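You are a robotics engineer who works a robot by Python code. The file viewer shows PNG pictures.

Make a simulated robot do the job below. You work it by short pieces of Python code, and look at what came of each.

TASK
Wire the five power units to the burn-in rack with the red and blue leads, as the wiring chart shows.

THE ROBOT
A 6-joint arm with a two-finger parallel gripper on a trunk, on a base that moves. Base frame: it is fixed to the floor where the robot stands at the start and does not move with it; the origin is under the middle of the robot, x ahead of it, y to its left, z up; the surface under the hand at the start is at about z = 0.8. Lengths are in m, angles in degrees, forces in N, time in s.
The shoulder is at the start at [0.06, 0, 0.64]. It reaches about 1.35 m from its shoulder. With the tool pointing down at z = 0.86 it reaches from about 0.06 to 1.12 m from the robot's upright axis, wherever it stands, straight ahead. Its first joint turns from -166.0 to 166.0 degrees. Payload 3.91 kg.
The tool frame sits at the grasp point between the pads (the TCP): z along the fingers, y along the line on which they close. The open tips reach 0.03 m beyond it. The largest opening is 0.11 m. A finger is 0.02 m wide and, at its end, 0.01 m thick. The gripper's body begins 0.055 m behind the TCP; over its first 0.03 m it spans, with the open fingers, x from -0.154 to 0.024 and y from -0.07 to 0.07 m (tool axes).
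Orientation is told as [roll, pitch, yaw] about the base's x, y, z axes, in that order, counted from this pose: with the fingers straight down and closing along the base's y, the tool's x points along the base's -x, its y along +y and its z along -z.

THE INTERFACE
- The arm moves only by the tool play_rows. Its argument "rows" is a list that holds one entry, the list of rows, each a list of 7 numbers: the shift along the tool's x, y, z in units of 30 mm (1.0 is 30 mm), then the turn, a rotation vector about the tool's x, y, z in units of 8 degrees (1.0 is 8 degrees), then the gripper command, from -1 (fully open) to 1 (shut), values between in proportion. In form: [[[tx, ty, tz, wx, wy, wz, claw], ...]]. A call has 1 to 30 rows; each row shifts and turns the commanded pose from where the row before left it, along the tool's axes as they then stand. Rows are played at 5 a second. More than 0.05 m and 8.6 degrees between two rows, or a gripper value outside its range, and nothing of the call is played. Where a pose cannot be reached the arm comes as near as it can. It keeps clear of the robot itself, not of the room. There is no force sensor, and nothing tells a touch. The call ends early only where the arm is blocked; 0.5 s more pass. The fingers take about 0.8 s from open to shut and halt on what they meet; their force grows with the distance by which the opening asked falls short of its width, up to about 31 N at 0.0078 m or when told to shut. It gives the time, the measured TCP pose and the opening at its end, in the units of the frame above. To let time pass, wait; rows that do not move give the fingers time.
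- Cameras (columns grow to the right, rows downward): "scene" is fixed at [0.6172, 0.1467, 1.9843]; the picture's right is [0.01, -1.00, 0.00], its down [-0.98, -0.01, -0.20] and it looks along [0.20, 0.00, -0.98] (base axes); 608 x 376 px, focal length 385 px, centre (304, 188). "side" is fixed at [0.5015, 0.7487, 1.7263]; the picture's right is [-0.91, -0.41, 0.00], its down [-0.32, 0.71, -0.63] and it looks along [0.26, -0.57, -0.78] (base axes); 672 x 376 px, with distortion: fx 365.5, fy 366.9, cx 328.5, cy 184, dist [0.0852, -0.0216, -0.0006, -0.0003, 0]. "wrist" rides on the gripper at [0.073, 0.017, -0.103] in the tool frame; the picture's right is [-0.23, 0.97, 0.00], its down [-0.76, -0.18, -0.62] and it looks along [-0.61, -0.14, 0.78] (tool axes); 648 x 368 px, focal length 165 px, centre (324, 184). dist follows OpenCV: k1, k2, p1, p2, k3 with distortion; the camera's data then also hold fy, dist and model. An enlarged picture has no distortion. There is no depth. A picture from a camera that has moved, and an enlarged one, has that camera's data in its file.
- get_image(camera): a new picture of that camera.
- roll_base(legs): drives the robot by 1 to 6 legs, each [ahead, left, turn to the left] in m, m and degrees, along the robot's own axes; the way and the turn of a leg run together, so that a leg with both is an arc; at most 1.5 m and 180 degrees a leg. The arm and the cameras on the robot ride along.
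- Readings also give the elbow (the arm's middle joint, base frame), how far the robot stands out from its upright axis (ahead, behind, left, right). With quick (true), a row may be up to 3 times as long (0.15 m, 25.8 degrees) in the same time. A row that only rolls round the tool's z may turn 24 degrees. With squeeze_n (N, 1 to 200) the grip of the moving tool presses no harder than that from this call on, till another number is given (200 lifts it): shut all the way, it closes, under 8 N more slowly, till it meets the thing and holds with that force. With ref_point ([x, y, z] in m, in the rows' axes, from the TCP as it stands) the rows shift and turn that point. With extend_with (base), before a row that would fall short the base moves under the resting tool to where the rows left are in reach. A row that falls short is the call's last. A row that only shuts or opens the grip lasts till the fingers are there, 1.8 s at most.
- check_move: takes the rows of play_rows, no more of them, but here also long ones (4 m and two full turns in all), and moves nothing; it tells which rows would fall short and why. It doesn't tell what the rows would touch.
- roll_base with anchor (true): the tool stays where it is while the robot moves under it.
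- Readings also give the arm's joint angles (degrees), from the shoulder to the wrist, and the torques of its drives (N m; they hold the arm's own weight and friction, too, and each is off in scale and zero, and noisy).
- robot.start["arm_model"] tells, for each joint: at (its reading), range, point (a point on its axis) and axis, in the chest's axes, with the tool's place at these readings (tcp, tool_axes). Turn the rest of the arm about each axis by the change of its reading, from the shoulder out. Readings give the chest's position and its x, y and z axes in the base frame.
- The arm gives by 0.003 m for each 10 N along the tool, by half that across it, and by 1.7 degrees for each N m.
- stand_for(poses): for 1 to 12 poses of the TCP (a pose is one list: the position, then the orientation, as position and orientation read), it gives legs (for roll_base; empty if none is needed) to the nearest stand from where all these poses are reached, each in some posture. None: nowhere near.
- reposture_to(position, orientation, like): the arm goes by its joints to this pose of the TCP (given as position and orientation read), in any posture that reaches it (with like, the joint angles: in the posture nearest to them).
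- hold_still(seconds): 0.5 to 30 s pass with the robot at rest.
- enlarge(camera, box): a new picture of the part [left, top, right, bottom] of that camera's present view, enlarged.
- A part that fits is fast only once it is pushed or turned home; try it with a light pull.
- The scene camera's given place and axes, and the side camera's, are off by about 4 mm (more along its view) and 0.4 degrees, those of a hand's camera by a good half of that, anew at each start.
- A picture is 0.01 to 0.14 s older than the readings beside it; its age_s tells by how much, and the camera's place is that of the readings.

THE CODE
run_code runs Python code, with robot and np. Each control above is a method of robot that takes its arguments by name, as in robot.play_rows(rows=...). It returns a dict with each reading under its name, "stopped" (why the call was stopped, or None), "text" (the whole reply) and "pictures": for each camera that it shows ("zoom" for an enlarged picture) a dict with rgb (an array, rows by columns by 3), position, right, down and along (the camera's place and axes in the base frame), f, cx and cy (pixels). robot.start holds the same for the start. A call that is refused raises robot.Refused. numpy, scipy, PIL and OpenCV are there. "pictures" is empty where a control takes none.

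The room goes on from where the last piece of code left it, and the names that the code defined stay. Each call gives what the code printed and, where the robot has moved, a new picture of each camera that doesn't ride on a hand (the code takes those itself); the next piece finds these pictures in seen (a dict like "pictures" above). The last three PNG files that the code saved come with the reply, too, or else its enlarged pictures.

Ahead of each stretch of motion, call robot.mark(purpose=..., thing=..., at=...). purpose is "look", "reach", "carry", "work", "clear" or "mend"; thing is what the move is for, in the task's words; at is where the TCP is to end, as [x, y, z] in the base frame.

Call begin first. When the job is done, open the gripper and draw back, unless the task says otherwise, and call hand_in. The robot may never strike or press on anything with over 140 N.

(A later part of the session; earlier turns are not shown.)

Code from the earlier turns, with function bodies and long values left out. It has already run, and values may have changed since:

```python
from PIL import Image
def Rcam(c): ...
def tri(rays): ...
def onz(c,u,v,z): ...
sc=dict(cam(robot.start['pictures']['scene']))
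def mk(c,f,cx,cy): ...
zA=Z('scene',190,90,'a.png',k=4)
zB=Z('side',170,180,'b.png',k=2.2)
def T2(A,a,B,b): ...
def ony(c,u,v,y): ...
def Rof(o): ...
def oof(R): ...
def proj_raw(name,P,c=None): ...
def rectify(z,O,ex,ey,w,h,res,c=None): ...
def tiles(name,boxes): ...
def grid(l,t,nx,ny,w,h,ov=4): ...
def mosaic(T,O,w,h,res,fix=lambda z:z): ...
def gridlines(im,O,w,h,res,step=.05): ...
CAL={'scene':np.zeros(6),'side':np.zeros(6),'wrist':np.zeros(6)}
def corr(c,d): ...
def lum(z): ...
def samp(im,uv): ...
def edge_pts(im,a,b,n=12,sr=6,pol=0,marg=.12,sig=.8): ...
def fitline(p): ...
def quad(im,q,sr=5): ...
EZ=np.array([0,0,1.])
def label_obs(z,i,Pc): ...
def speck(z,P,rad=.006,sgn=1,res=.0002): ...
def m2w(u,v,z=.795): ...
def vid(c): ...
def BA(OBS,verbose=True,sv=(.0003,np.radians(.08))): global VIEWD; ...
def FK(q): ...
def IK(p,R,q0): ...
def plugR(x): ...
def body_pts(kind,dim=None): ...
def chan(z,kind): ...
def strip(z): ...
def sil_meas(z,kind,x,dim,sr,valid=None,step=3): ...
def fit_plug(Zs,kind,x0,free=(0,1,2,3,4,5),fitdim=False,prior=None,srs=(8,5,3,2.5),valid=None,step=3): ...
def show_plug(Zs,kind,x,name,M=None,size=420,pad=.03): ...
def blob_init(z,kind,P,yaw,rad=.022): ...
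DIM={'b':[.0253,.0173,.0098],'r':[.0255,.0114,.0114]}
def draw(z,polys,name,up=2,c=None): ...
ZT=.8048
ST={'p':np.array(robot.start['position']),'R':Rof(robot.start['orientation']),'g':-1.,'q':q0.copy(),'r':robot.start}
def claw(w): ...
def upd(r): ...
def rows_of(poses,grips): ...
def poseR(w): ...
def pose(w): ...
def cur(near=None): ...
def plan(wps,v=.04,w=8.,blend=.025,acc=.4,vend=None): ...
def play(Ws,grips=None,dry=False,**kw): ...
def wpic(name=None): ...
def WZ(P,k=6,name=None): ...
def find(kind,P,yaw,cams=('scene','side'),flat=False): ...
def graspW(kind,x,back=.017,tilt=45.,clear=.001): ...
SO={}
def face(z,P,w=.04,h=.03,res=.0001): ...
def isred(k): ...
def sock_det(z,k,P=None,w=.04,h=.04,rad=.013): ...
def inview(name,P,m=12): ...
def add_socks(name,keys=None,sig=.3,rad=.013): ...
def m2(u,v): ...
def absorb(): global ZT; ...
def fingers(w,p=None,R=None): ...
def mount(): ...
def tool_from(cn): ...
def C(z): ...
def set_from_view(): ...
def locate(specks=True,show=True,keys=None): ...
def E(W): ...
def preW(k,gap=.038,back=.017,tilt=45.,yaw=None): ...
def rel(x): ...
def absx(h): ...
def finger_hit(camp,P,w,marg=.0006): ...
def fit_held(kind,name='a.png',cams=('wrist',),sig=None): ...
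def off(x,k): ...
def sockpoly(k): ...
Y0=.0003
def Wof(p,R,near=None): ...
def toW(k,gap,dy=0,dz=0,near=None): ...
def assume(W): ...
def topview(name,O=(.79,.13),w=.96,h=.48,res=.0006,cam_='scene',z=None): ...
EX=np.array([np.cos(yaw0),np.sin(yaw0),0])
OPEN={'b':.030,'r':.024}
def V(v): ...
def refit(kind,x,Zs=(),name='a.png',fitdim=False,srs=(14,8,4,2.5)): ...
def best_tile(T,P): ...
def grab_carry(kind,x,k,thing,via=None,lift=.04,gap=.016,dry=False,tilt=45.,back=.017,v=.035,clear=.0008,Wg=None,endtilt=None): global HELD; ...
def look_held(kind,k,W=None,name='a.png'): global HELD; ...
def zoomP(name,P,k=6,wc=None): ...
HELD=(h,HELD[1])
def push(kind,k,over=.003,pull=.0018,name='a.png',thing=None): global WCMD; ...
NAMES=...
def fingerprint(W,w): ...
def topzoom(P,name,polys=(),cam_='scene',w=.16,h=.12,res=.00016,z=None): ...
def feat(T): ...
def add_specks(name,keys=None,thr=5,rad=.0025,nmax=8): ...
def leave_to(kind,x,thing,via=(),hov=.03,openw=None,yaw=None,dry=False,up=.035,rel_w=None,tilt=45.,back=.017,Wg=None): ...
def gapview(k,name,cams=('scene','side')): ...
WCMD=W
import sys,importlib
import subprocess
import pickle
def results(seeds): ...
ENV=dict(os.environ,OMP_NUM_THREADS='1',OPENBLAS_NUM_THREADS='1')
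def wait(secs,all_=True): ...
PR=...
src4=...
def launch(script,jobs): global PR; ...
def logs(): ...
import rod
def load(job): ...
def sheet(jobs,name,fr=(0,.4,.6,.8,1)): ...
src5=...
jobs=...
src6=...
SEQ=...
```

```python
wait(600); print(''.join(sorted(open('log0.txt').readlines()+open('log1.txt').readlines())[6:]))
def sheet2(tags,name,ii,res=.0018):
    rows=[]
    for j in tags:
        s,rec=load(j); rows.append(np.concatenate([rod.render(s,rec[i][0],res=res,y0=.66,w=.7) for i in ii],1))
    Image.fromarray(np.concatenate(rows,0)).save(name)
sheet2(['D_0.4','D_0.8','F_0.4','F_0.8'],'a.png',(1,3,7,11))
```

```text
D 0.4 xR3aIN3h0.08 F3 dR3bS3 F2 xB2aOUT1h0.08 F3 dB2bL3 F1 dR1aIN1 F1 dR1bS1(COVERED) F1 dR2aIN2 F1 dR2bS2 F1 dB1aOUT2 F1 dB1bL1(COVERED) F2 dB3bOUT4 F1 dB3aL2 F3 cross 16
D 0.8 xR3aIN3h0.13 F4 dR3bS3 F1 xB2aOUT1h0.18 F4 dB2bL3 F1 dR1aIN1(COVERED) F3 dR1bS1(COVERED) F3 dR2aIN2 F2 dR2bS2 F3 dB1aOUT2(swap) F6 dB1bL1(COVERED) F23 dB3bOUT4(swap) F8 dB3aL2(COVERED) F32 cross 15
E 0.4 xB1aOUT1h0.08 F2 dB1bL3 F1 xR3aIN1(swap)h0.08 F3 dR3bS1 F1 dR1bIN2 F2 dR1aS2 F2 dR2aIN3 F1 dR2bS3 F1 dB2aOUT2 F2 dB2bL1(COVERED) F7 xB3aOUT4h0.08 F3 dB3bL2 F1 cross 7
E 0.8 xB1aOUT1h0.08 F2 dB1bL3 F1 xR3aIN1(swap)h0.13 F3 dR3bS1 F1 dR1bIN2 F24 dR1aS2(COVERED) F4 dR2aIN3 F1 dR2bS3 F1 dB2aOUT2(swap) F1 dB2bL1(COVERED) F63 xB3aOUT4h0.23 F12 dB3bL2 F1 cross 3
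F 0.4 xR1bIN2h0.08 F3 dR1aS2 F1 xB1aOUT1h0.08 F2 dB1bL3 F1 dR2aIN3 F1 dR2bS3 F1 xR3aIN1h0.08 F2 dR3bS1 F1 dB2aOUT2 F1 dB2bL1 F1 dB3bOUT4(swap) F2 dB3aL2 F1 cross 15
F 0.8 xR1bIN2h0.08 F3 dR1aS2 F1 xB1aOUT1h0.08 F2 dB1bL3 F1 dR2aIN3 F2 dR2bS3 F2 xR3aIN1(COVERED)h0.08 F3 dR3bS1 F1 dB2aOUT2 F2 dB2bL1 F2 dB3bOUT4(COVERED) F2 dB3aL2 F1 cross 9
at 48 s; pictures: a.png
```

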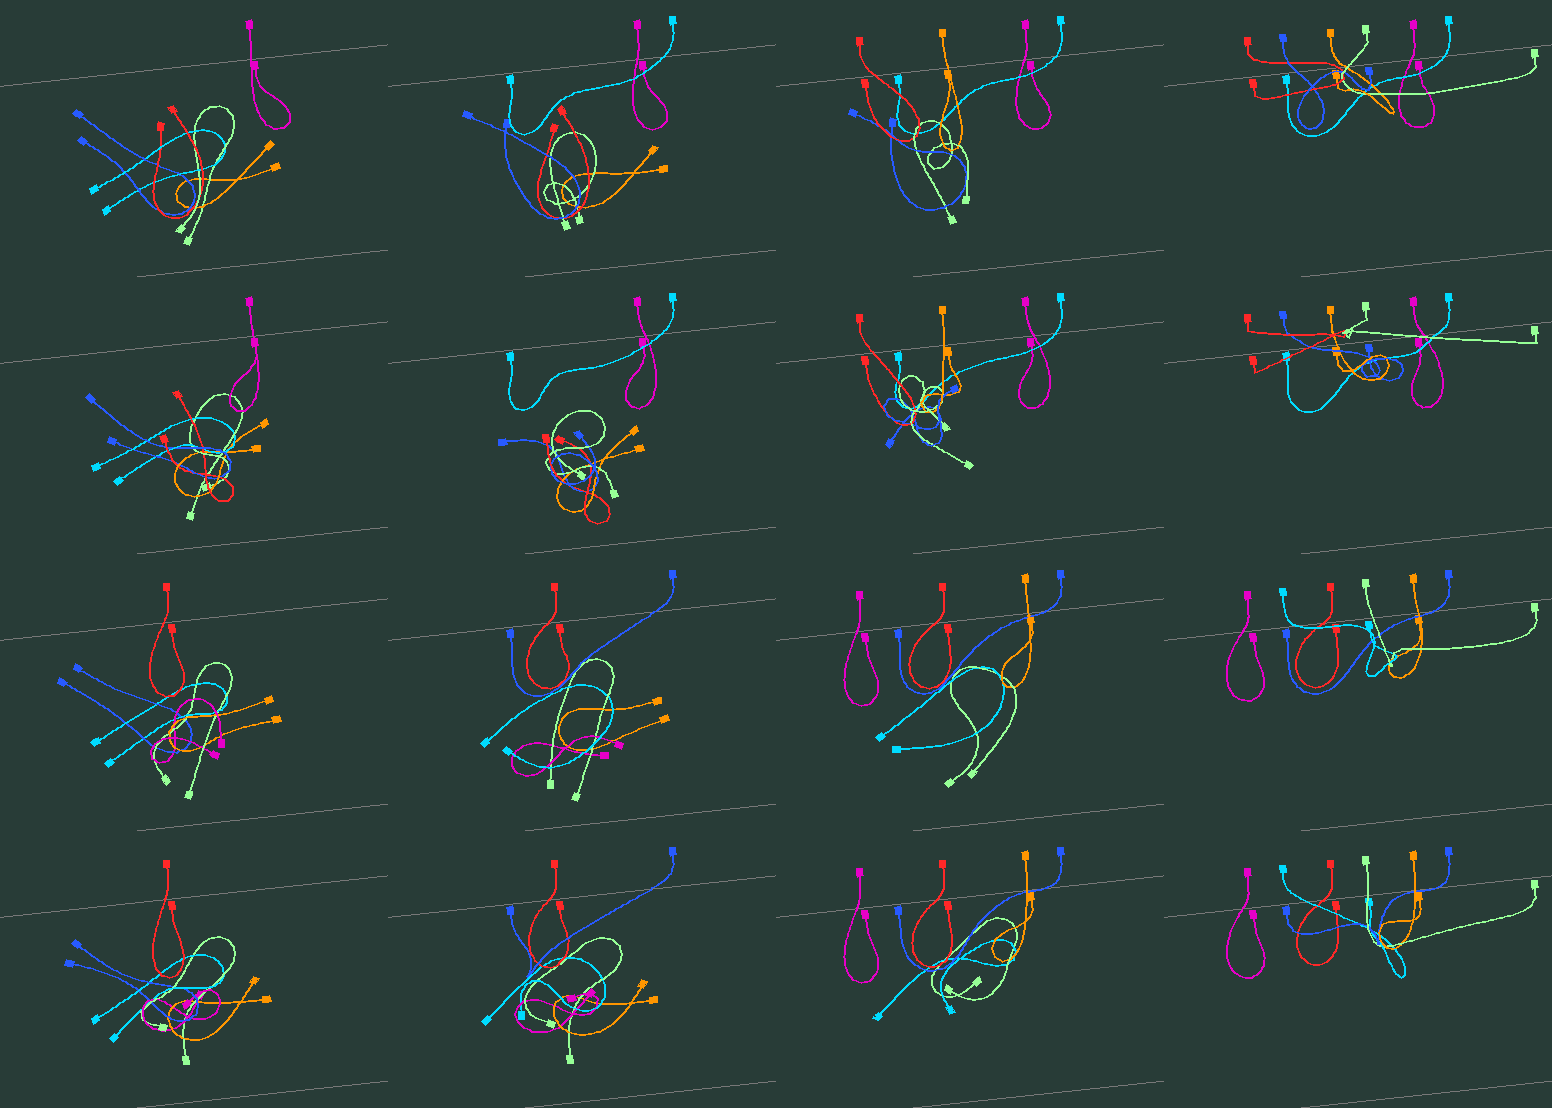

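```python
_fit_held=fit_held
def fit_held(kind,name='a.png',cams=('wrist',),sig=None): return _fit_held(kind,name,cams,sig or ([.0004,.0004,.001,.0015,.025,.006] if kind=='r' else [.0004,.0004,.001,.003,.04,.003]))
def push(kind,k,over=.0045,pull=.0012,name=None):
    global WCMD
    g0=-off(absx(HELD),k)[0]/1e3; tq0=np.array(ST['r']['joint torques'])
    robot.mark(purpose='work',thing='push %s plug into %s'%({'r':'red','b':'blue'}[kind],NAMES[k]),at=[float(v) for v in pose(toW(k,0))[0]])
    g1=min(g0-.001,.012); gaps=[g1]+list(np.linspace(g1,-over,6)[1:])
    Ws=[toW(k,g) for g in gaps]
    if g0>.018: Ws=[toW(k,(g0+g1)/2)]+Ws
    if pull is not None: Ws+=[Ws[-1],Ws[-1],toW(k,-.001),toW(k,pull)]
    r=play(np.array(Ws),1.); WCMD=Ws[-1]
    print('  torque change',(np.array(r['joint torques'])-tq0).round(2))
    return look_held(kind,k,WCMD,name)
WCMD=WCMD+V(EX*.0007); assume(WCMD-V(EX*.0007))
def leave_to(kind,x,thing,via=(),hov=.03,openw=None,yaw=None,dry=False,up=.035,rel_w=None,tilt=45.,back=.017,Wg=None,outb=.012,relax=.0008):
    if Wg is None: Wg=graspW(kind,x,tilt=tilt,back=back)
    if yaw is not None: Wg[3]=(Wg[3]-yaw+180)%360-180+yaw
    Wh=Wg+V(EZ*hov); assume(WCMD); W0=WCMD+V(EX*relax); W1=W0+V(EZ*up-EX*outb)
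    via=[np.array(v,float) for v in via]
    Ws=plan([W1]+via+[Wh+V(EZ*.012),Wh],v=.045)
    w0=rel_w or ST['r']['opening']+.012; w1=openw or OPEN[kind]
    if abs(w0-w1)<.0035: w0=w1
    if dry: return play(Ws,dry=True)
    robot.mark(purpose='clear',thing='seated plug',at=[float(v) for v in pose(W1)[0]])
    play([W0,W0],[1.,claw(w0)]); assume(W0)
    robot.mark(purpose='reach',thing=thing,at=[float(v) for v in pose(Wg)[0]])
    play(Ws,[claw(w0) if i<3 else claw(w1) for i in range(len(Ws))])
    locate(); print('  visual err',E(Wh))
WCMD=WCMD-V(EX*.0007)
xP,ZP,_=find('r',(.668,.22),-112)
leave_to('r',xP,'',dry=True,via=[[.80,.14,.89,-50,45,0]])
leave_to('r',xP,'topmost red lead plug of the heap',via=[[.80,.14,.89,-50,45,0]],relax=.0015)
xP=refit('r',xP,ZP); topview('b.png');
```

```text
r [0.6639 0.2081 0.8069] [-113.8    6.5    0. ] res 0.27 90
18 rows; qmin [-29.  10.  92. -49.  22.  -5.] qmax [ -3.  20. 102.   4. 104. 145.] max step [ 3.  2.  1. 17.  7. 23.]
every row is in reach
t 49.5 pos [0.9178, 0.046, 0.8537] ori [-0.1, -43.6, 4.7] open 0.0247 q [ -3.  15. 100.   3.  21.  -4.] stopped None
  err mm [-1.7 -2.6 -1. ] deg [-0.23 -0.21 -0.07]
t 54.3 pos [0.6768, 0.2345, 0.8608] ori [-0.3, -45.1, -113.8] open 0.0247 q [-29.  20.  94. -26. 104. 145.] stopped None
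  err mm [ 0.2 -2.1  0.6] deg [-0.26  0.1  -0.21]
  located by ['t_z12', 't_z4', 't_k', 't_z26', 't_n', 't_z7', 't_z39'] max res 1.1 [-0.5  0.  -0.2] [ 0.03 -0.01 -0.04]
  visual err [-1.13 -2.09  0.06 -0.38  0.14 -0.31]
  plug [0.6639 0.208  0.8069] [-113.8    6.7    0. ] moved [ 0.1 -0.1 -0. ] res 0.33 204
at 54 s; pictures: scene, side, a.png, b.png
```

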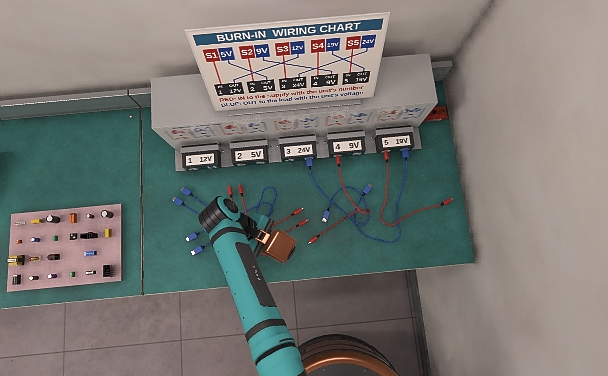

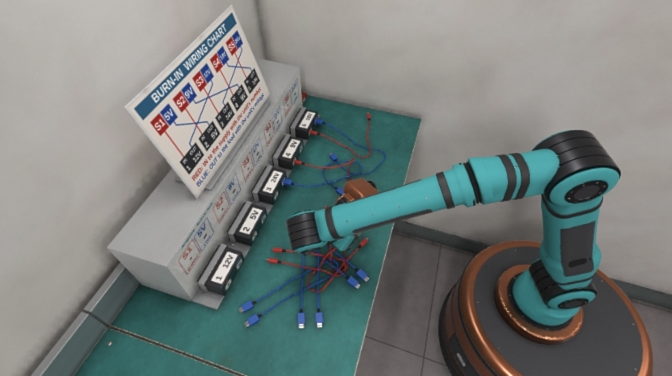

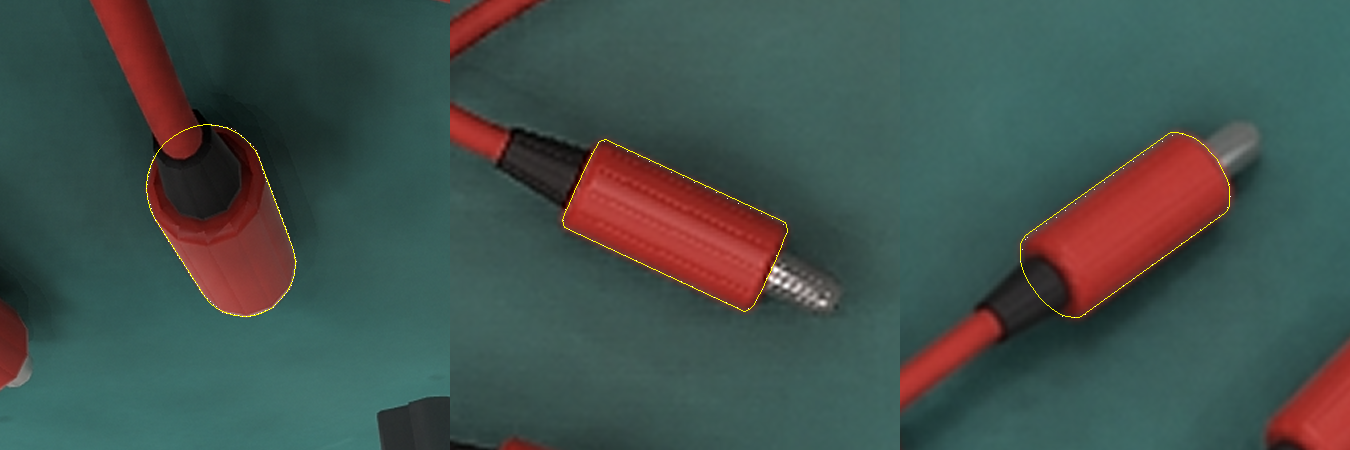

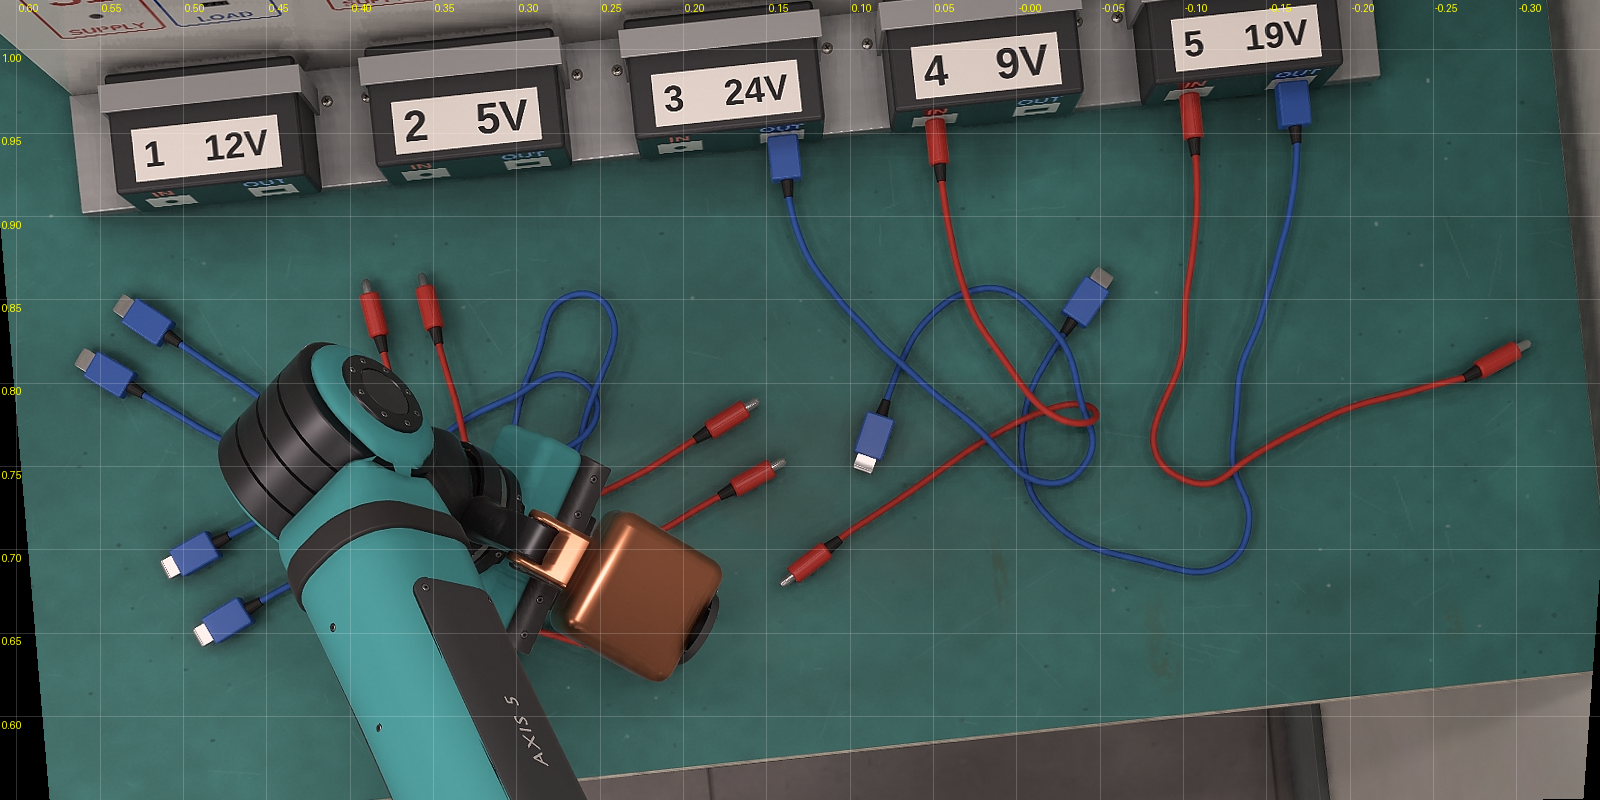

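```python
def grab(kind,x,thing,tilt=None,back=.017,clear=.0008,Wg=None):
    global HELD,WCMD
    if tilt is None: tilt=45.-np.degrees(x[4])
    if Wg is None:
        Wg=graspW(kind,x,tilt=tilt,back=back,clear=clear); Wg[3]=(Wg[3]-cur()[3]+180)%360-180+cur()[3]
    p,R=pose(Wg); h=R.T@(x[:3]-p); h[1]=Y0; f=(R.T@plugR(x))[:,0]; f[1]=0; f/=np.linalg.norm(f); yv=np.array([0,1.,0]); HELD=(h,np.c_[f,yv,np.cross(f,yv)])
    A=plan([Wg],v=.02)
    robot.mark(purpose='reach',thing=thing,at=[float(u) for u in p])
    r=play(np.r_[A,[Wg],[Wg]],[ST['g']]*(len(A)+1)+[1.]); WCMD=Wg; assume(Wg)
    ok=abs(r['opening']-DIM[kind][1]+.001)<.0025
    if not ok: print('GRIP WIDTH OFF')
    return ok
def move(wps,purpose,thing,g=None,**kw):
    global WCMD
    Ws=plan(wps,**kw); robot.mark(purpose=purpose,thing=thing,at=[float(u) for u in pose(Ws[-1])[0]])
    r=play(Ws,g); WCMD=Ws[-1]; return r
def sideview(name,P,k=2.2):
    z=zoomP('side',P,k); Image.fromarray(z['rgb']).resize((1344,756),Image.BICUBIC).save(name)
if grab('r',xP,'topmost red lead plug of the heap'):
    W0=cur()
    move([W0+V([0.005,0.01,.06]),[.73,.32,1.12,-30,45,0]],'carry','draw red lead out of the heap',v=.03)
sideview('a.png',[.72,.33,.92])
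```

```text
t 55.7 pos [0.6772, 0.2342, 0.831] ori [0.0, -38.4, -113.9] open 0.0103 q [-28.  19.  96. -23.  96. 146.] stopped None
  err mm [ 1.8  0.3 -0.5] deg [-0.06  0.1   0.  ]
t 59.2 pos [0.7162, 0.3289, 1.1434] ori [-0.2, -45.7, -29.7] open 0.0103 q [-37.   7.  81. -43.  75.  72.] stopped None
  err mm [-1.3  1.7  0.1] deg [ 0.16  0.7  -0.14]
at 59 s; pictures: scene, side, a.png
```

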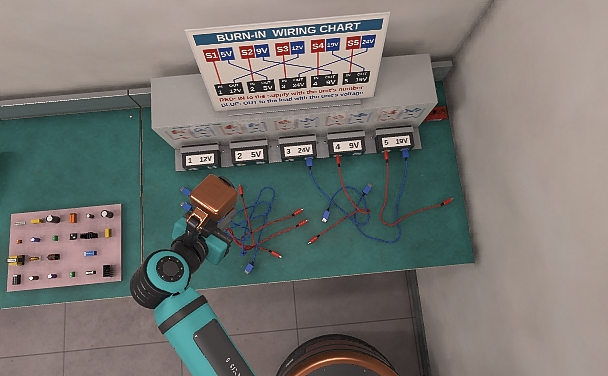

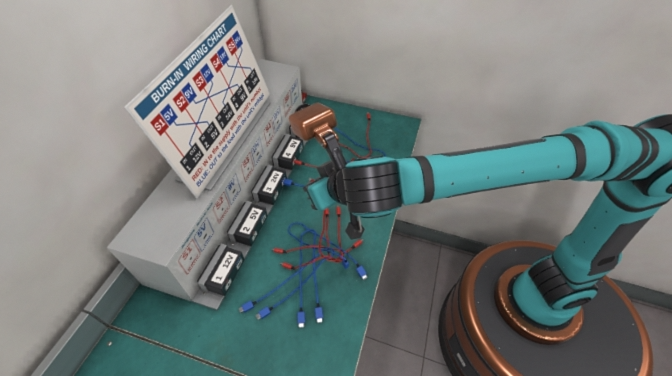

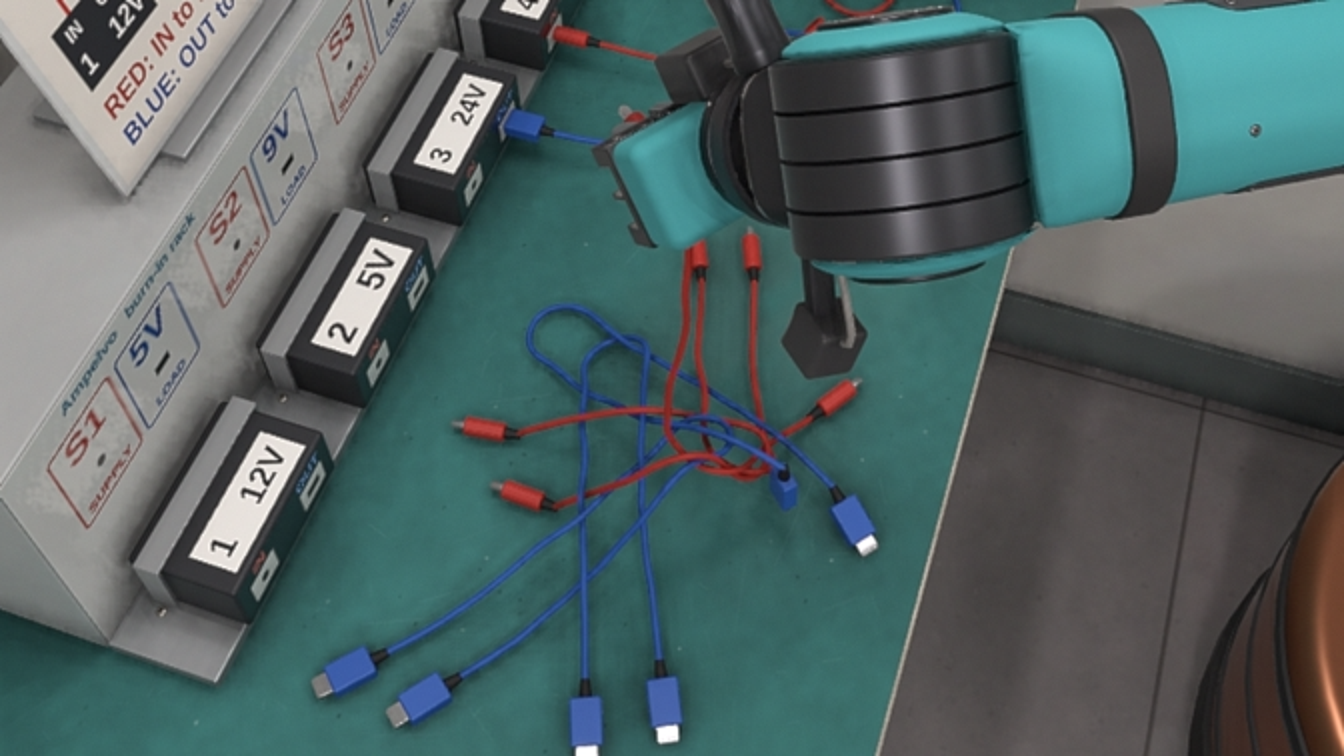

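```python
assume(WCMD)
move([[.73,.31,1.36,0,50,0]],'carry','draw red lead out of the heap',v=.025)
sideview('a.png',[.72,.31,.92]); 
z=zoomP('scene',[.72,.31,.9],3); Image.fromarray(z['rgb']).resize((1216,752),Image.BICUBIC).save('b.png')
```

```text
t 62.5 pos [0.7132, 0.3106, 1.3821] ori [-0.3, -50.0, 0.2] open 0.0103 q [-32.   7.  56. -25.  74.  30.] stopped None
  err mm [-0.7  0.5 -0.1] deg [-0.03  0.   -0.19]
at 63 s; pictures: scene, side, a.png, b.png
```

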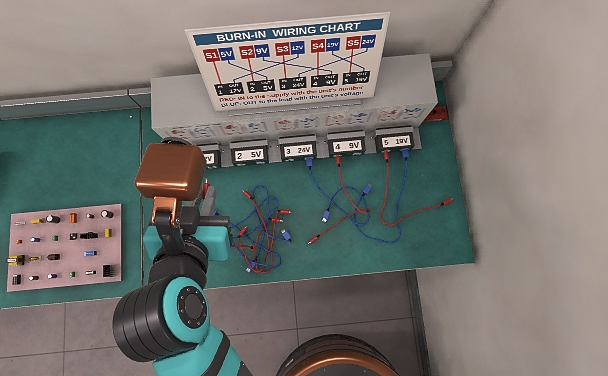

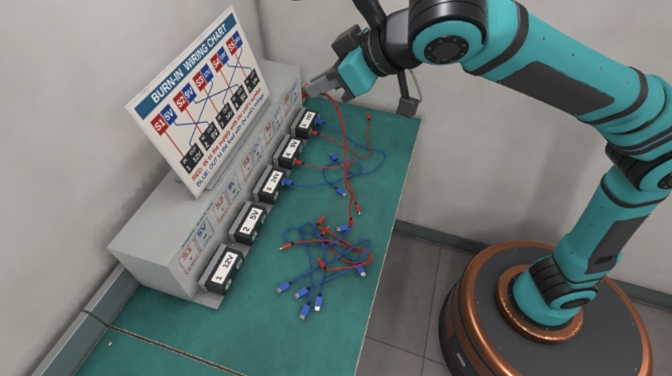

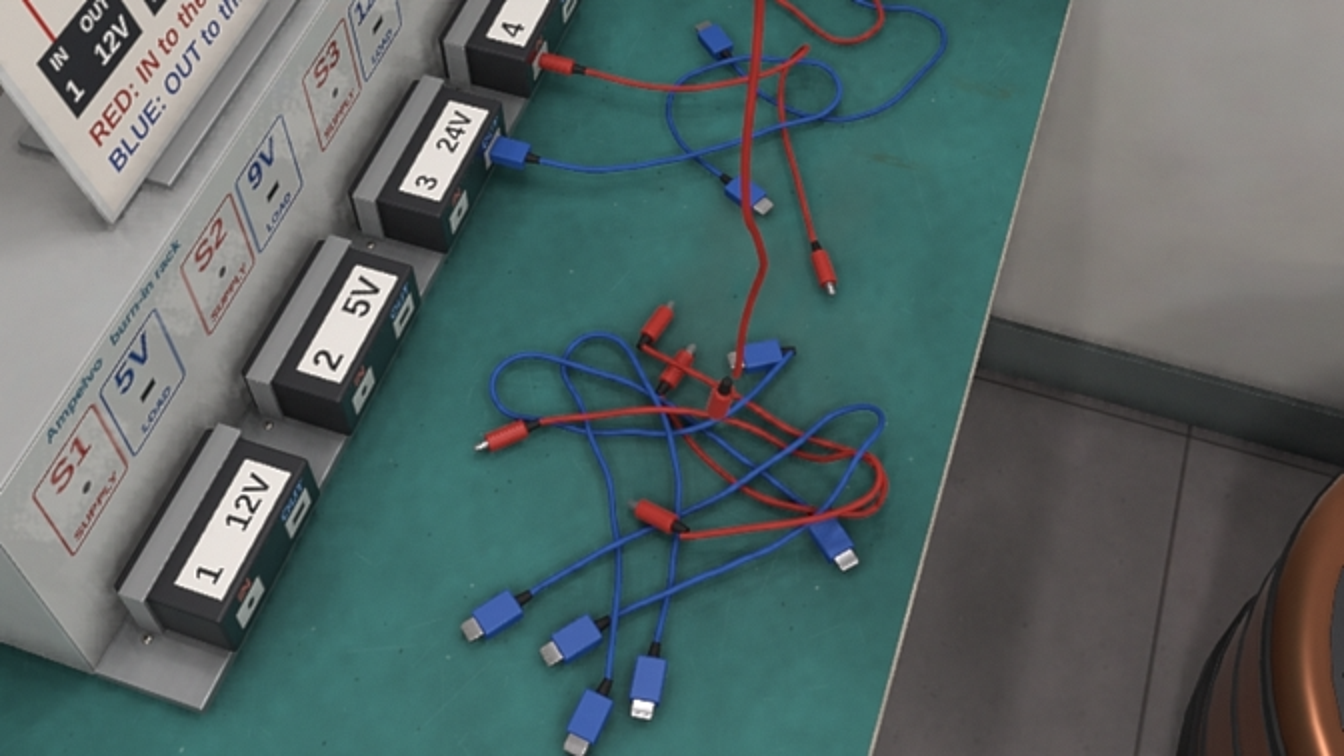

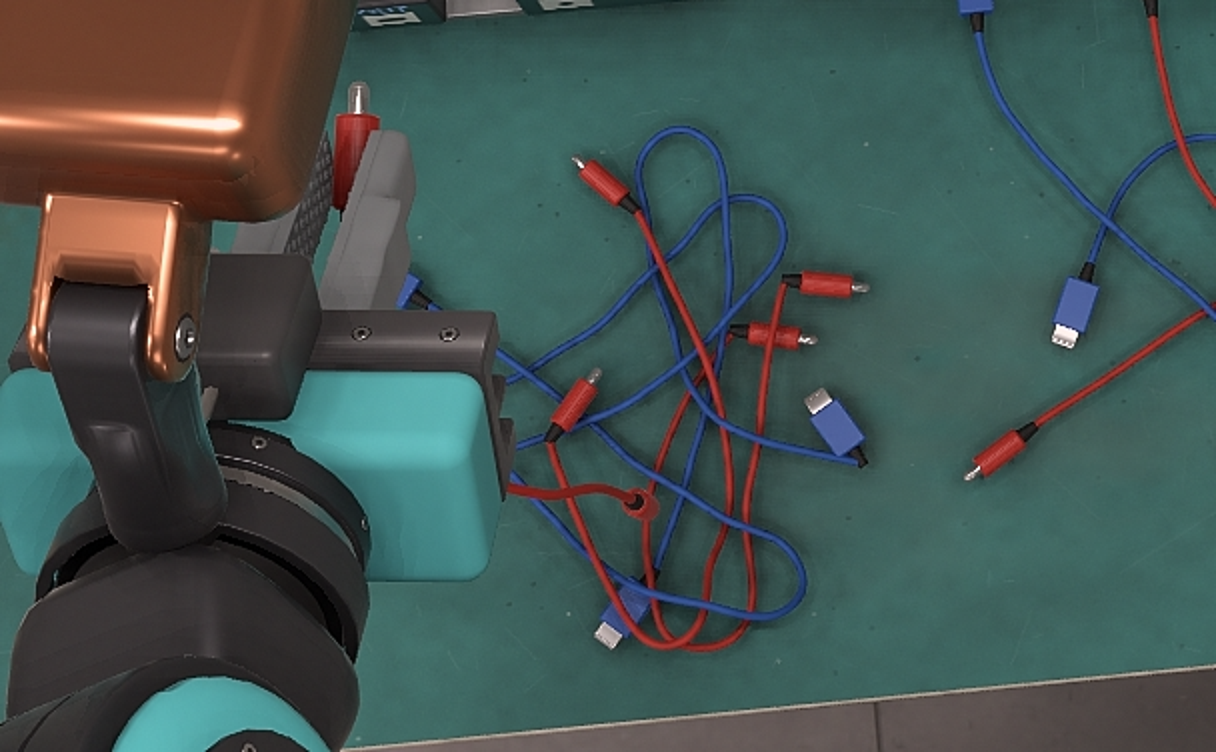

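```python
def lay_to(kind,k,T,thing,gap=.02,L=None,dry=False,v=.035,pre=(),n=5):
    L=L or {'r':.378,'b':.49}[kind]+.044
    Wp=toW(k,gap); T=np.array([T[0],T[1],ZT]); Wa=Wp+V(-EX*.02+EZ*.022); d=Wa[:3]-EX*.02-T; a1=np.arctan2(np.hypot(*d[:2]),d[2]); u=np.r_[d[:2]/np.hypot(*d[:2]),0]; r1=np.linalg.norm(d)
    wps=list(pre)+[np.r_[T+EX*.03+EZ*(L+.03),Wp[3:]]]
    for f in np.linspace(0,1,n+1)[1:-1]:
        r=(L-.012)+(r1-L+.012)*f**2; a=a1*f; wps.append(np.r_[T+EX*.02+r*(u*np.sin(a)+EZ*np.cos(a)),Wp[3:]])
    wps+=[Wa,Wp]
    if dry: print(np.array(wps).round(3)); return play(plan(wps,v=v,vend=.3),dry=True)
    move(wps,'carry',thing,v=v,vend=.3,blend=.04)
    return look_held(kind,k,Wp)
assume(WCMD)
lay_to('r','IN3',(.635,-.08),'',dry=True,v=.04)
x=lay_to('r','IN3',(.635,-.08),'red lead plug to unit 3 IN',v=.04)
topview('b.png',cam_='side');
```

```text
[[ 0.665 -0.077  1.253  6.051 45.     0.   ]
 [ 0.728  0.011  1.192  6.051 45.     0.   ]
 [ 0.792  0.09   1.138  6.051 45.     0.   ]
 [ 0.842  0.151  1.056  6.051 45.     0.   ]
 [ 0.871  0.186  0.956  6.051 45.     0.   ]
 [ 0.878  0.194  0.851  6.051 45.     0.   ]
 [ 0.898  0.196  0.829  6.051 45.     0.   ]]
27 rows; qmin [-31. -10.  58. -24.  20. -19.] qmax [ 11.  15. 103.  14.  72.  28.] max step [5. 3. 4. 4. 4. 6.]
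every row is in reach
t 71.8 pos [0.8853, 0.1959, 0.8526] ori [-0.1, -45.1, 6.1] open 0.0103 q [-15.  14. 102. -20.  20.  25.] stopped None
  err mm [1.9 1.  0.5] deg [-0.02  0.1  -0.07]
  located by ['OUT1', 'S1', 'L1', 'IN2', 'OUT2', 'OUT4', 'L5'] max res 0.3 [-0.  -0.9  0.2] [-0.06  0.06 -0.01]
  visual err [ 2.21  1.14  0.14 -0.15  0.16 -0.14]
  held: tool pos [-7.51 -0.05 38.08] shift [-0.6 -0.4  1.2] ypr [-0.18 -0.89 -0.14] res 0.36 67
  offset from IN3 [-16.43   0.51  -0.28]
at 72 s; pictures: scene, side, a.png, b.png
```

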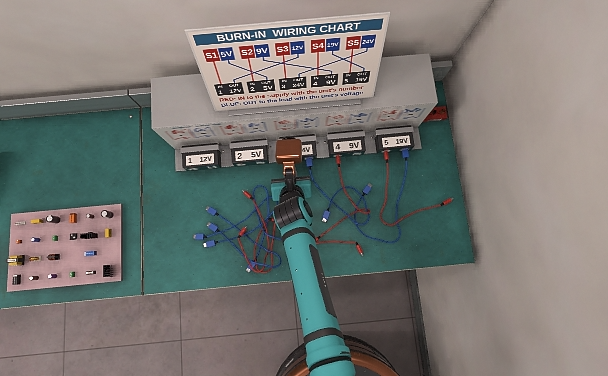

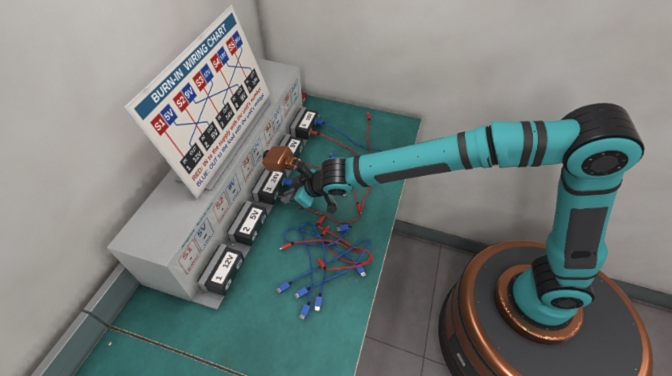

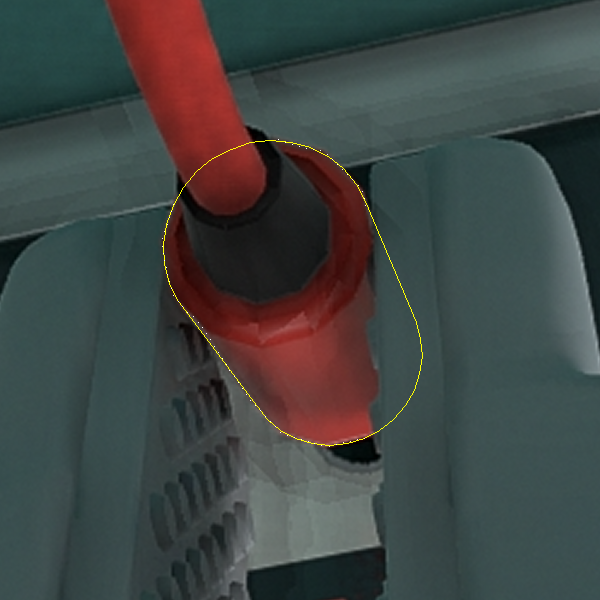

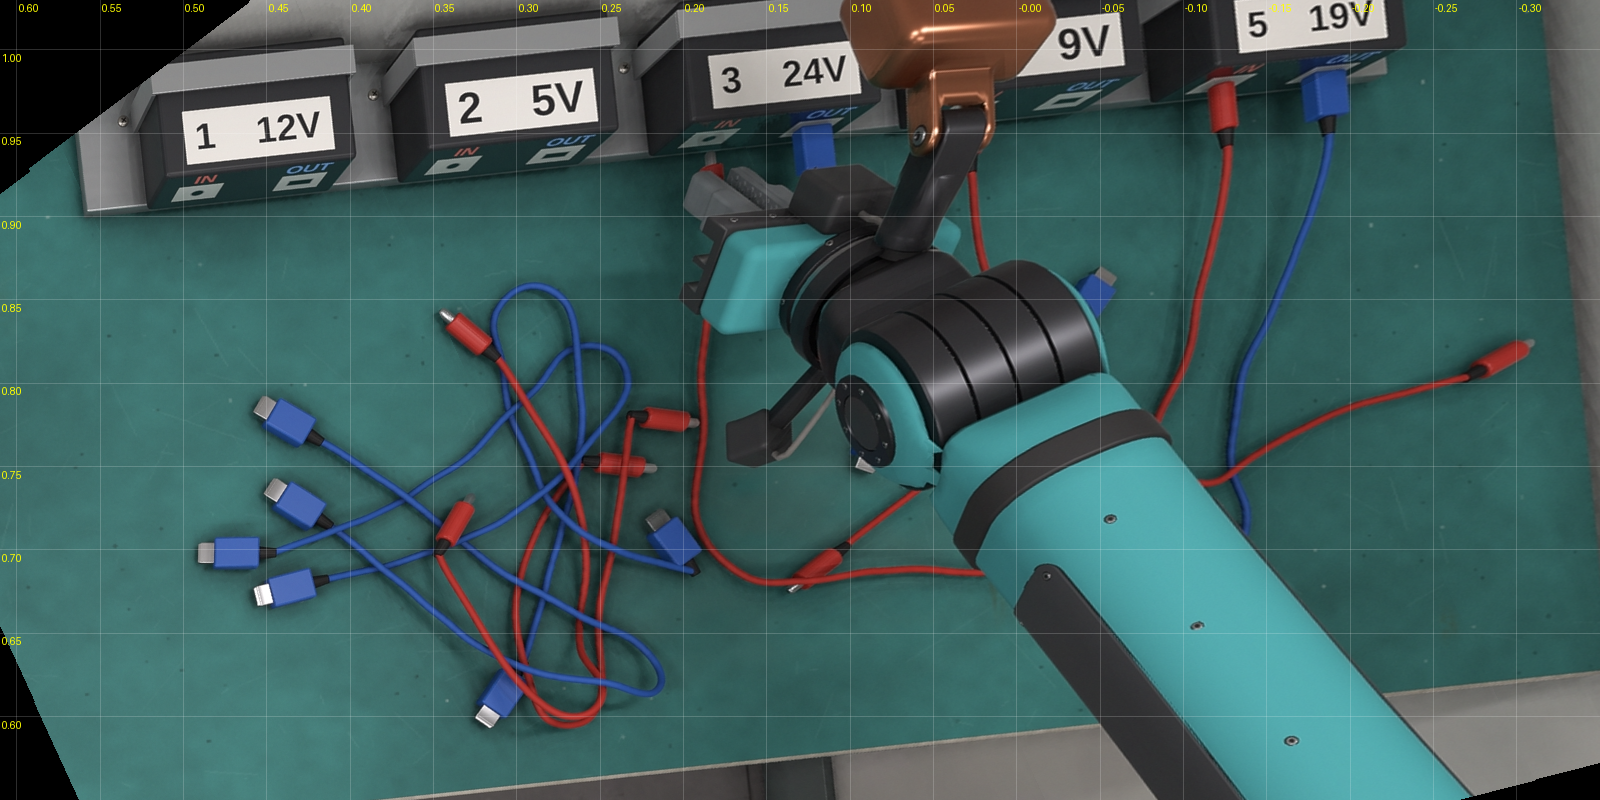

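```python
x=push('r','IN3')
topzoom((.68,.0),'a.png',w=.2,h=.14,res=.0002)
# the wall and the chart, for the hand's clearance at the rack sockets
print(onz(corr(sc,CAL['scene']),473,262,ZT),onz(corr(sc,CAL['scene']),451,120,ZT))
zA2=dict(zA,name='scene');zB2=dict(zB,name='side')
for a,b in(((815,547),(767,458)),((708,54),(569,127)),((917,580),(824,419))):
    P=T2(C(zA2),a,C(zB2),b)[0]; print(P,(P-SO['S3'])@EX)
```

```text
t 74.0 pos [0.9023, 0.1968, 0.8523] ori [-0.1, -44.6, 6.6] open 0.0103 q [-14.  16. 100. -16.  20.  21.] stopped None
  err mm [ 1.3 -0.2 -0.6] deg [ 0.45  0.33 -0.07]
  torque change [-1.76 -4.21  0.04  0.08  0.38  0.41 -0.17]
  located by ['S1', 'L1', 'IN2', 'OUT2', 'OUT4', 'S5', 'L5'] max res 0.4 [ 1.2 -0.4  0.4] [ 0.01  0.01 -0.  ]
  visual err [ 1.64  0.13  0.25  0.37  0.35 -0.13]
  held: tool pos [-7.24 -0.08 38.3 ] shift [ 0.3 -0.   0.2] ypr [ 0.37  0.47 -0.13] res 0.36 68
  offset from IN3 [0.4  0.05 0.02]
[ 0.6314 -0.3564  0.8009] [ 1.0833 -0.3191  0.8009]
[1.0211 0.3944 1.0054] 0.03199350179047316
[1.0765 0.3783 1.2157] 0.0853235000464819
[1.0089 0.3589 1.0061] 0.01605922929357538
at 74 s; pictures: scene, side, a.png
```

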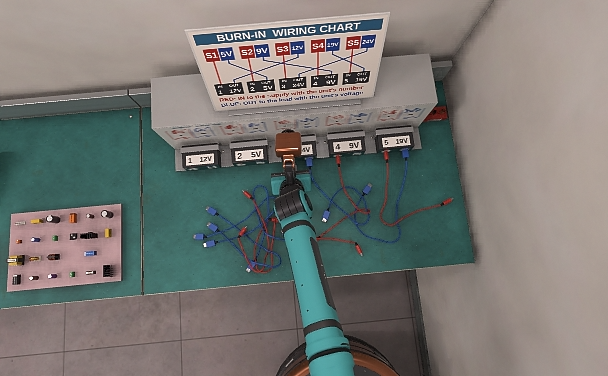

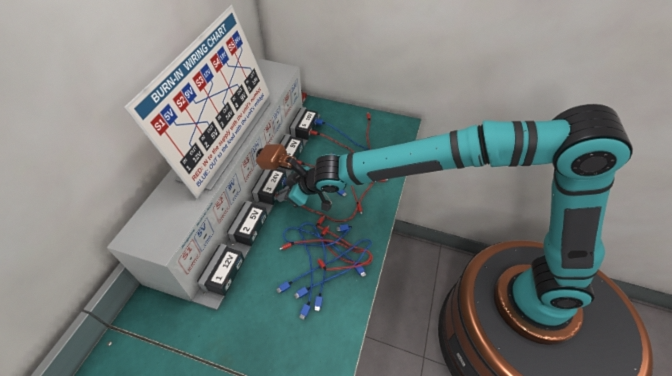

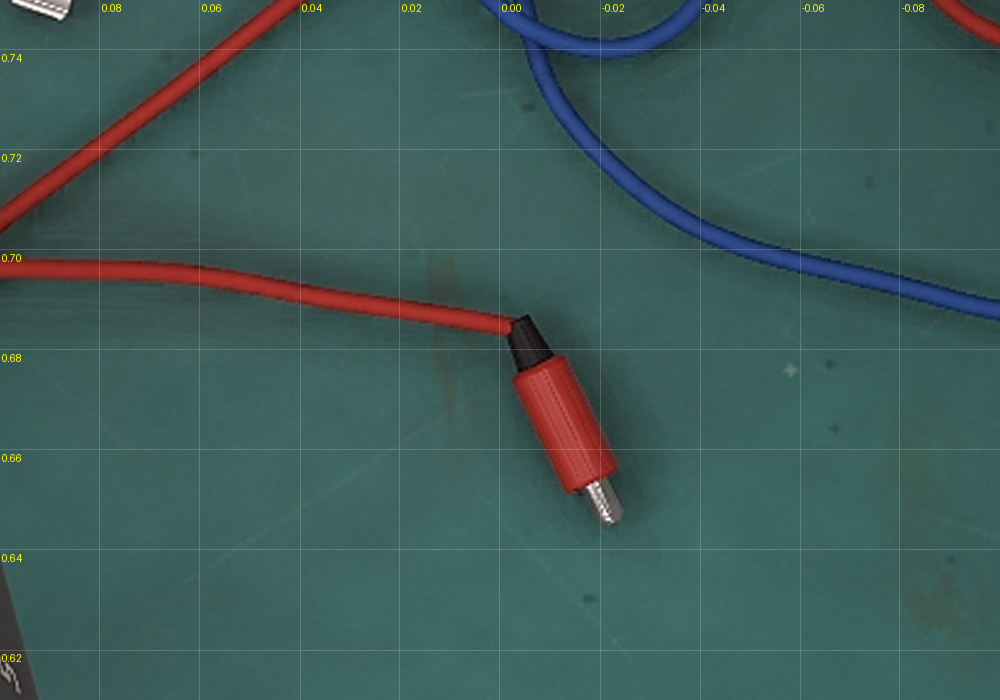

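```python
xP,ZP,_=find('r',(.665,-.013),-153,cams=('scene',),flat=True)
via=[[.80,.12,.90,-70,45,0]]
leave_to('r',xP,'',dry=True,via=via)
```

```text
r [ 0.6534 -0.0182  0.8068] [-154.3    0.     0. ] res 0.24 45
23 rows; qmin [-22.  12.  92. -49.  22.  21.] qmax [ -4.  19. 100. -16. 109. 160.] max step [ 2.  2.  1. 11.  6. 16.]
would fall short: row 21, 22, 23 (row 21: the arm would meet the robot's body; short by 0.007 m and 3.0 degrees; no clear posture reaches the last pose from here; it does with the base 0.071 m ahead and 0.071 to the left; it does with the tool turned by [11.0, -6.0, -8.0] degrees about the base axes
at 74 s; pictures: scene, side, 805_zoom.png
```

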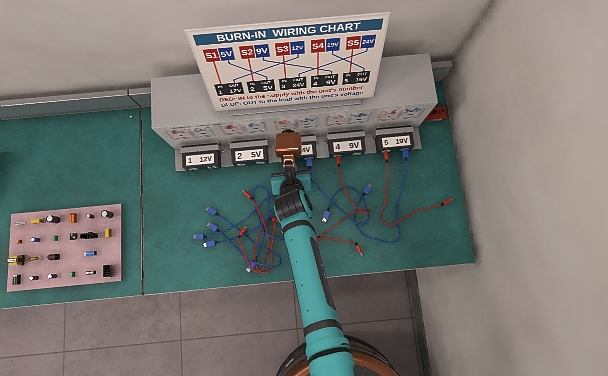

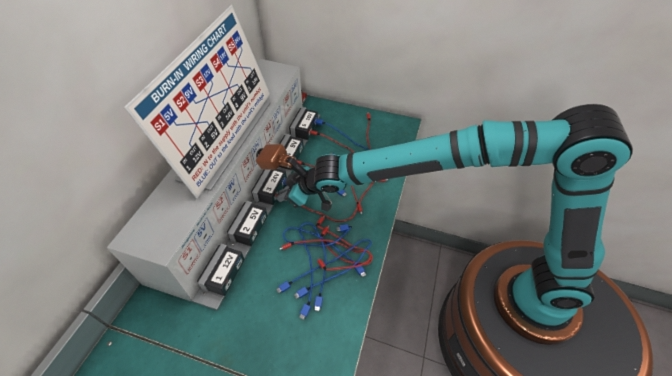

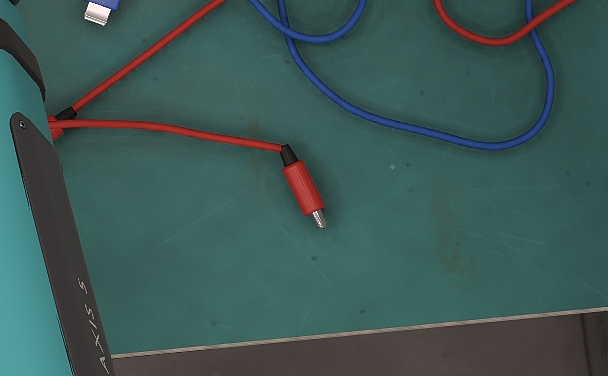

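```python
def feasible(wps):
    W=[cur()]+[np.array(w,float) for w in wps]; Ws=[]
    for a,b in zip(W,W[1:]):
        n=int(max(np.linalg.norm((b-a)[:3])/.12,np.abs((b-a)[3:]).max()/20))+1; Ws+=[a+(b-a)*(i+1)/n for i in range(n)]
    t=robot.check_move(rows=[rows_of([pose(w) for w in Ws],[0.]*len(Ws))])['text']; return t.startswith('every')
Wg=graspW('r',xP)
for roll in(0,5,-5):
  for tilt in(45,43,41,39):
    print(roll,tilt,[(y,feasible(via+[np.r_[Wg[:3]+EZ*.02,y,tilt,roll],np.r_[Wg[:3],y,tilt,roll]])) for y in(-154.3,-150,-146,-142,-138)])
```

```text
0 45 [(-154.3, False), (-150, False), (-146, True), (-142, True), (-138, True)]
0 43 [(-154.3, False), (-150, True), (-146, True), (-142, True), (-138, True)]
0 41 [(-154.3, True), (-150, True), (-146, True), (-142, True), (-138, True)]
0 39 [(-154.3, True), (-150, True), (-146, True), (-142, True), (-138, True)]
5 45 [(-154.3, False), (-150, False), (-146, True), (-142, True), (-138, True)]
5 43 [(-154.3, False), (-150, True), (-146, True), (-142, True), (-138, True)]
5 41 [(-154.3, True), (-150, True), (-146, True), (-142, True), (-138, True)]
5 39 [(-154.3, True), (-150, True), (-146, True), (-142, True), (-138, True)]
-5 45 [(-154.3, False), (-150, False), (-146, True), (-142, True), (-138, True)]
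-5 43 [(-154.3, False), (-150, True), (-146, True), (-142, True), (-138, True)]
-5 41 [(-154.3, True), (-150, True), (-146, True), (-142, True), (-138, True)]
-5 39 [(-154.3, True), (-150, True), (-146, True), (-142, True), (-138, True)]
at 74 s; pictures: scene, side
```

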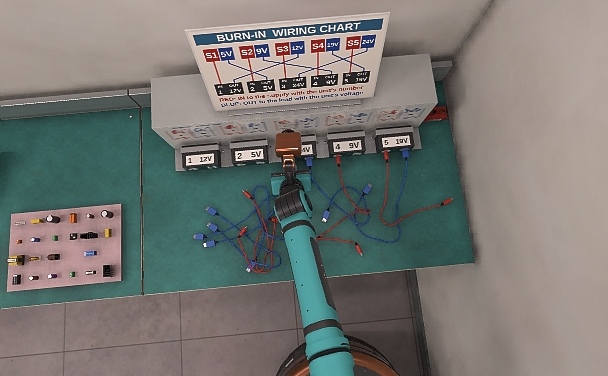

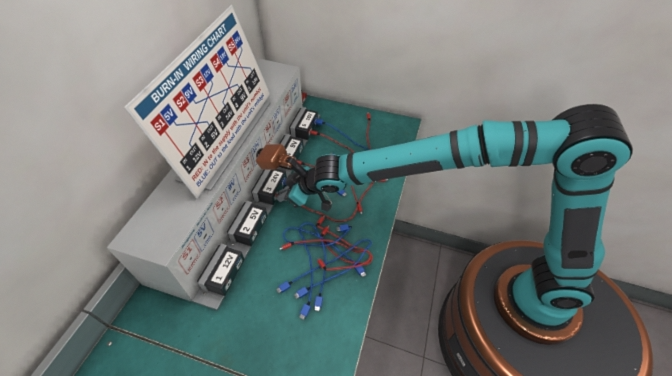

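```python
Wg=graspW('r',xP,tilt=43,back=.0175); Wg[3]=-149.
via=[[.80,.12,.90,-70,45,0]]
leave_to('r',xP,'',dry=True,via=via,Wg=Wg,hov=.022)
leave_to('r',xP,'free plug of the unit 3 red lead',via=via,Wg=Wg,hov=.022)
xP=refit('r',xP,ZP); topview('b.png');
```

```text
22 rows; qmin [-22.  12.  92. -49.  22.  21.] qmax [ -5.  18. 100. -16. 106. 156.] max step [ 2.  2.  1. 11.  6. 16.]
every row is in reach
t 75.2 pos [0.9007, 0.197, 0.8534] ori [-0.2, -44.0, 6.4] open 0.0244 q [-15.  16. 100. -16.  21.  21.] stopped None
  err mm [-1.4 -0.2  0.4] deg [ 0.18 -0.27 -0.14]
t 80.1 pos [0.6806, -0.0058, 0.852] ori [0.2, -42.9, -148.9] open 0.0244 q [ -5.  17.  97. -18. 104. 156.] stopped None
  err mm [ 0.1 -2.1 -0.7] deg [ 0.24 -0.1   0.15]
  located by ['t_z37', 't_z10', 't_z9', 't_z36', 't_z8'] max res 0.5 [0.6 0.2 0.9] [-0.05 -0.15 -0.02]
  visual err [-0.16 -1.6   0.85  0.09 -0.03 -0.02]
  plug [ 0.6537 -0.0179  0.8072] [-154.2   -0.1    0. ] moved [0.2 0.3 0.4] res 0.43 161
at 80 s; pictures: scene, side, a.png, b.png
```

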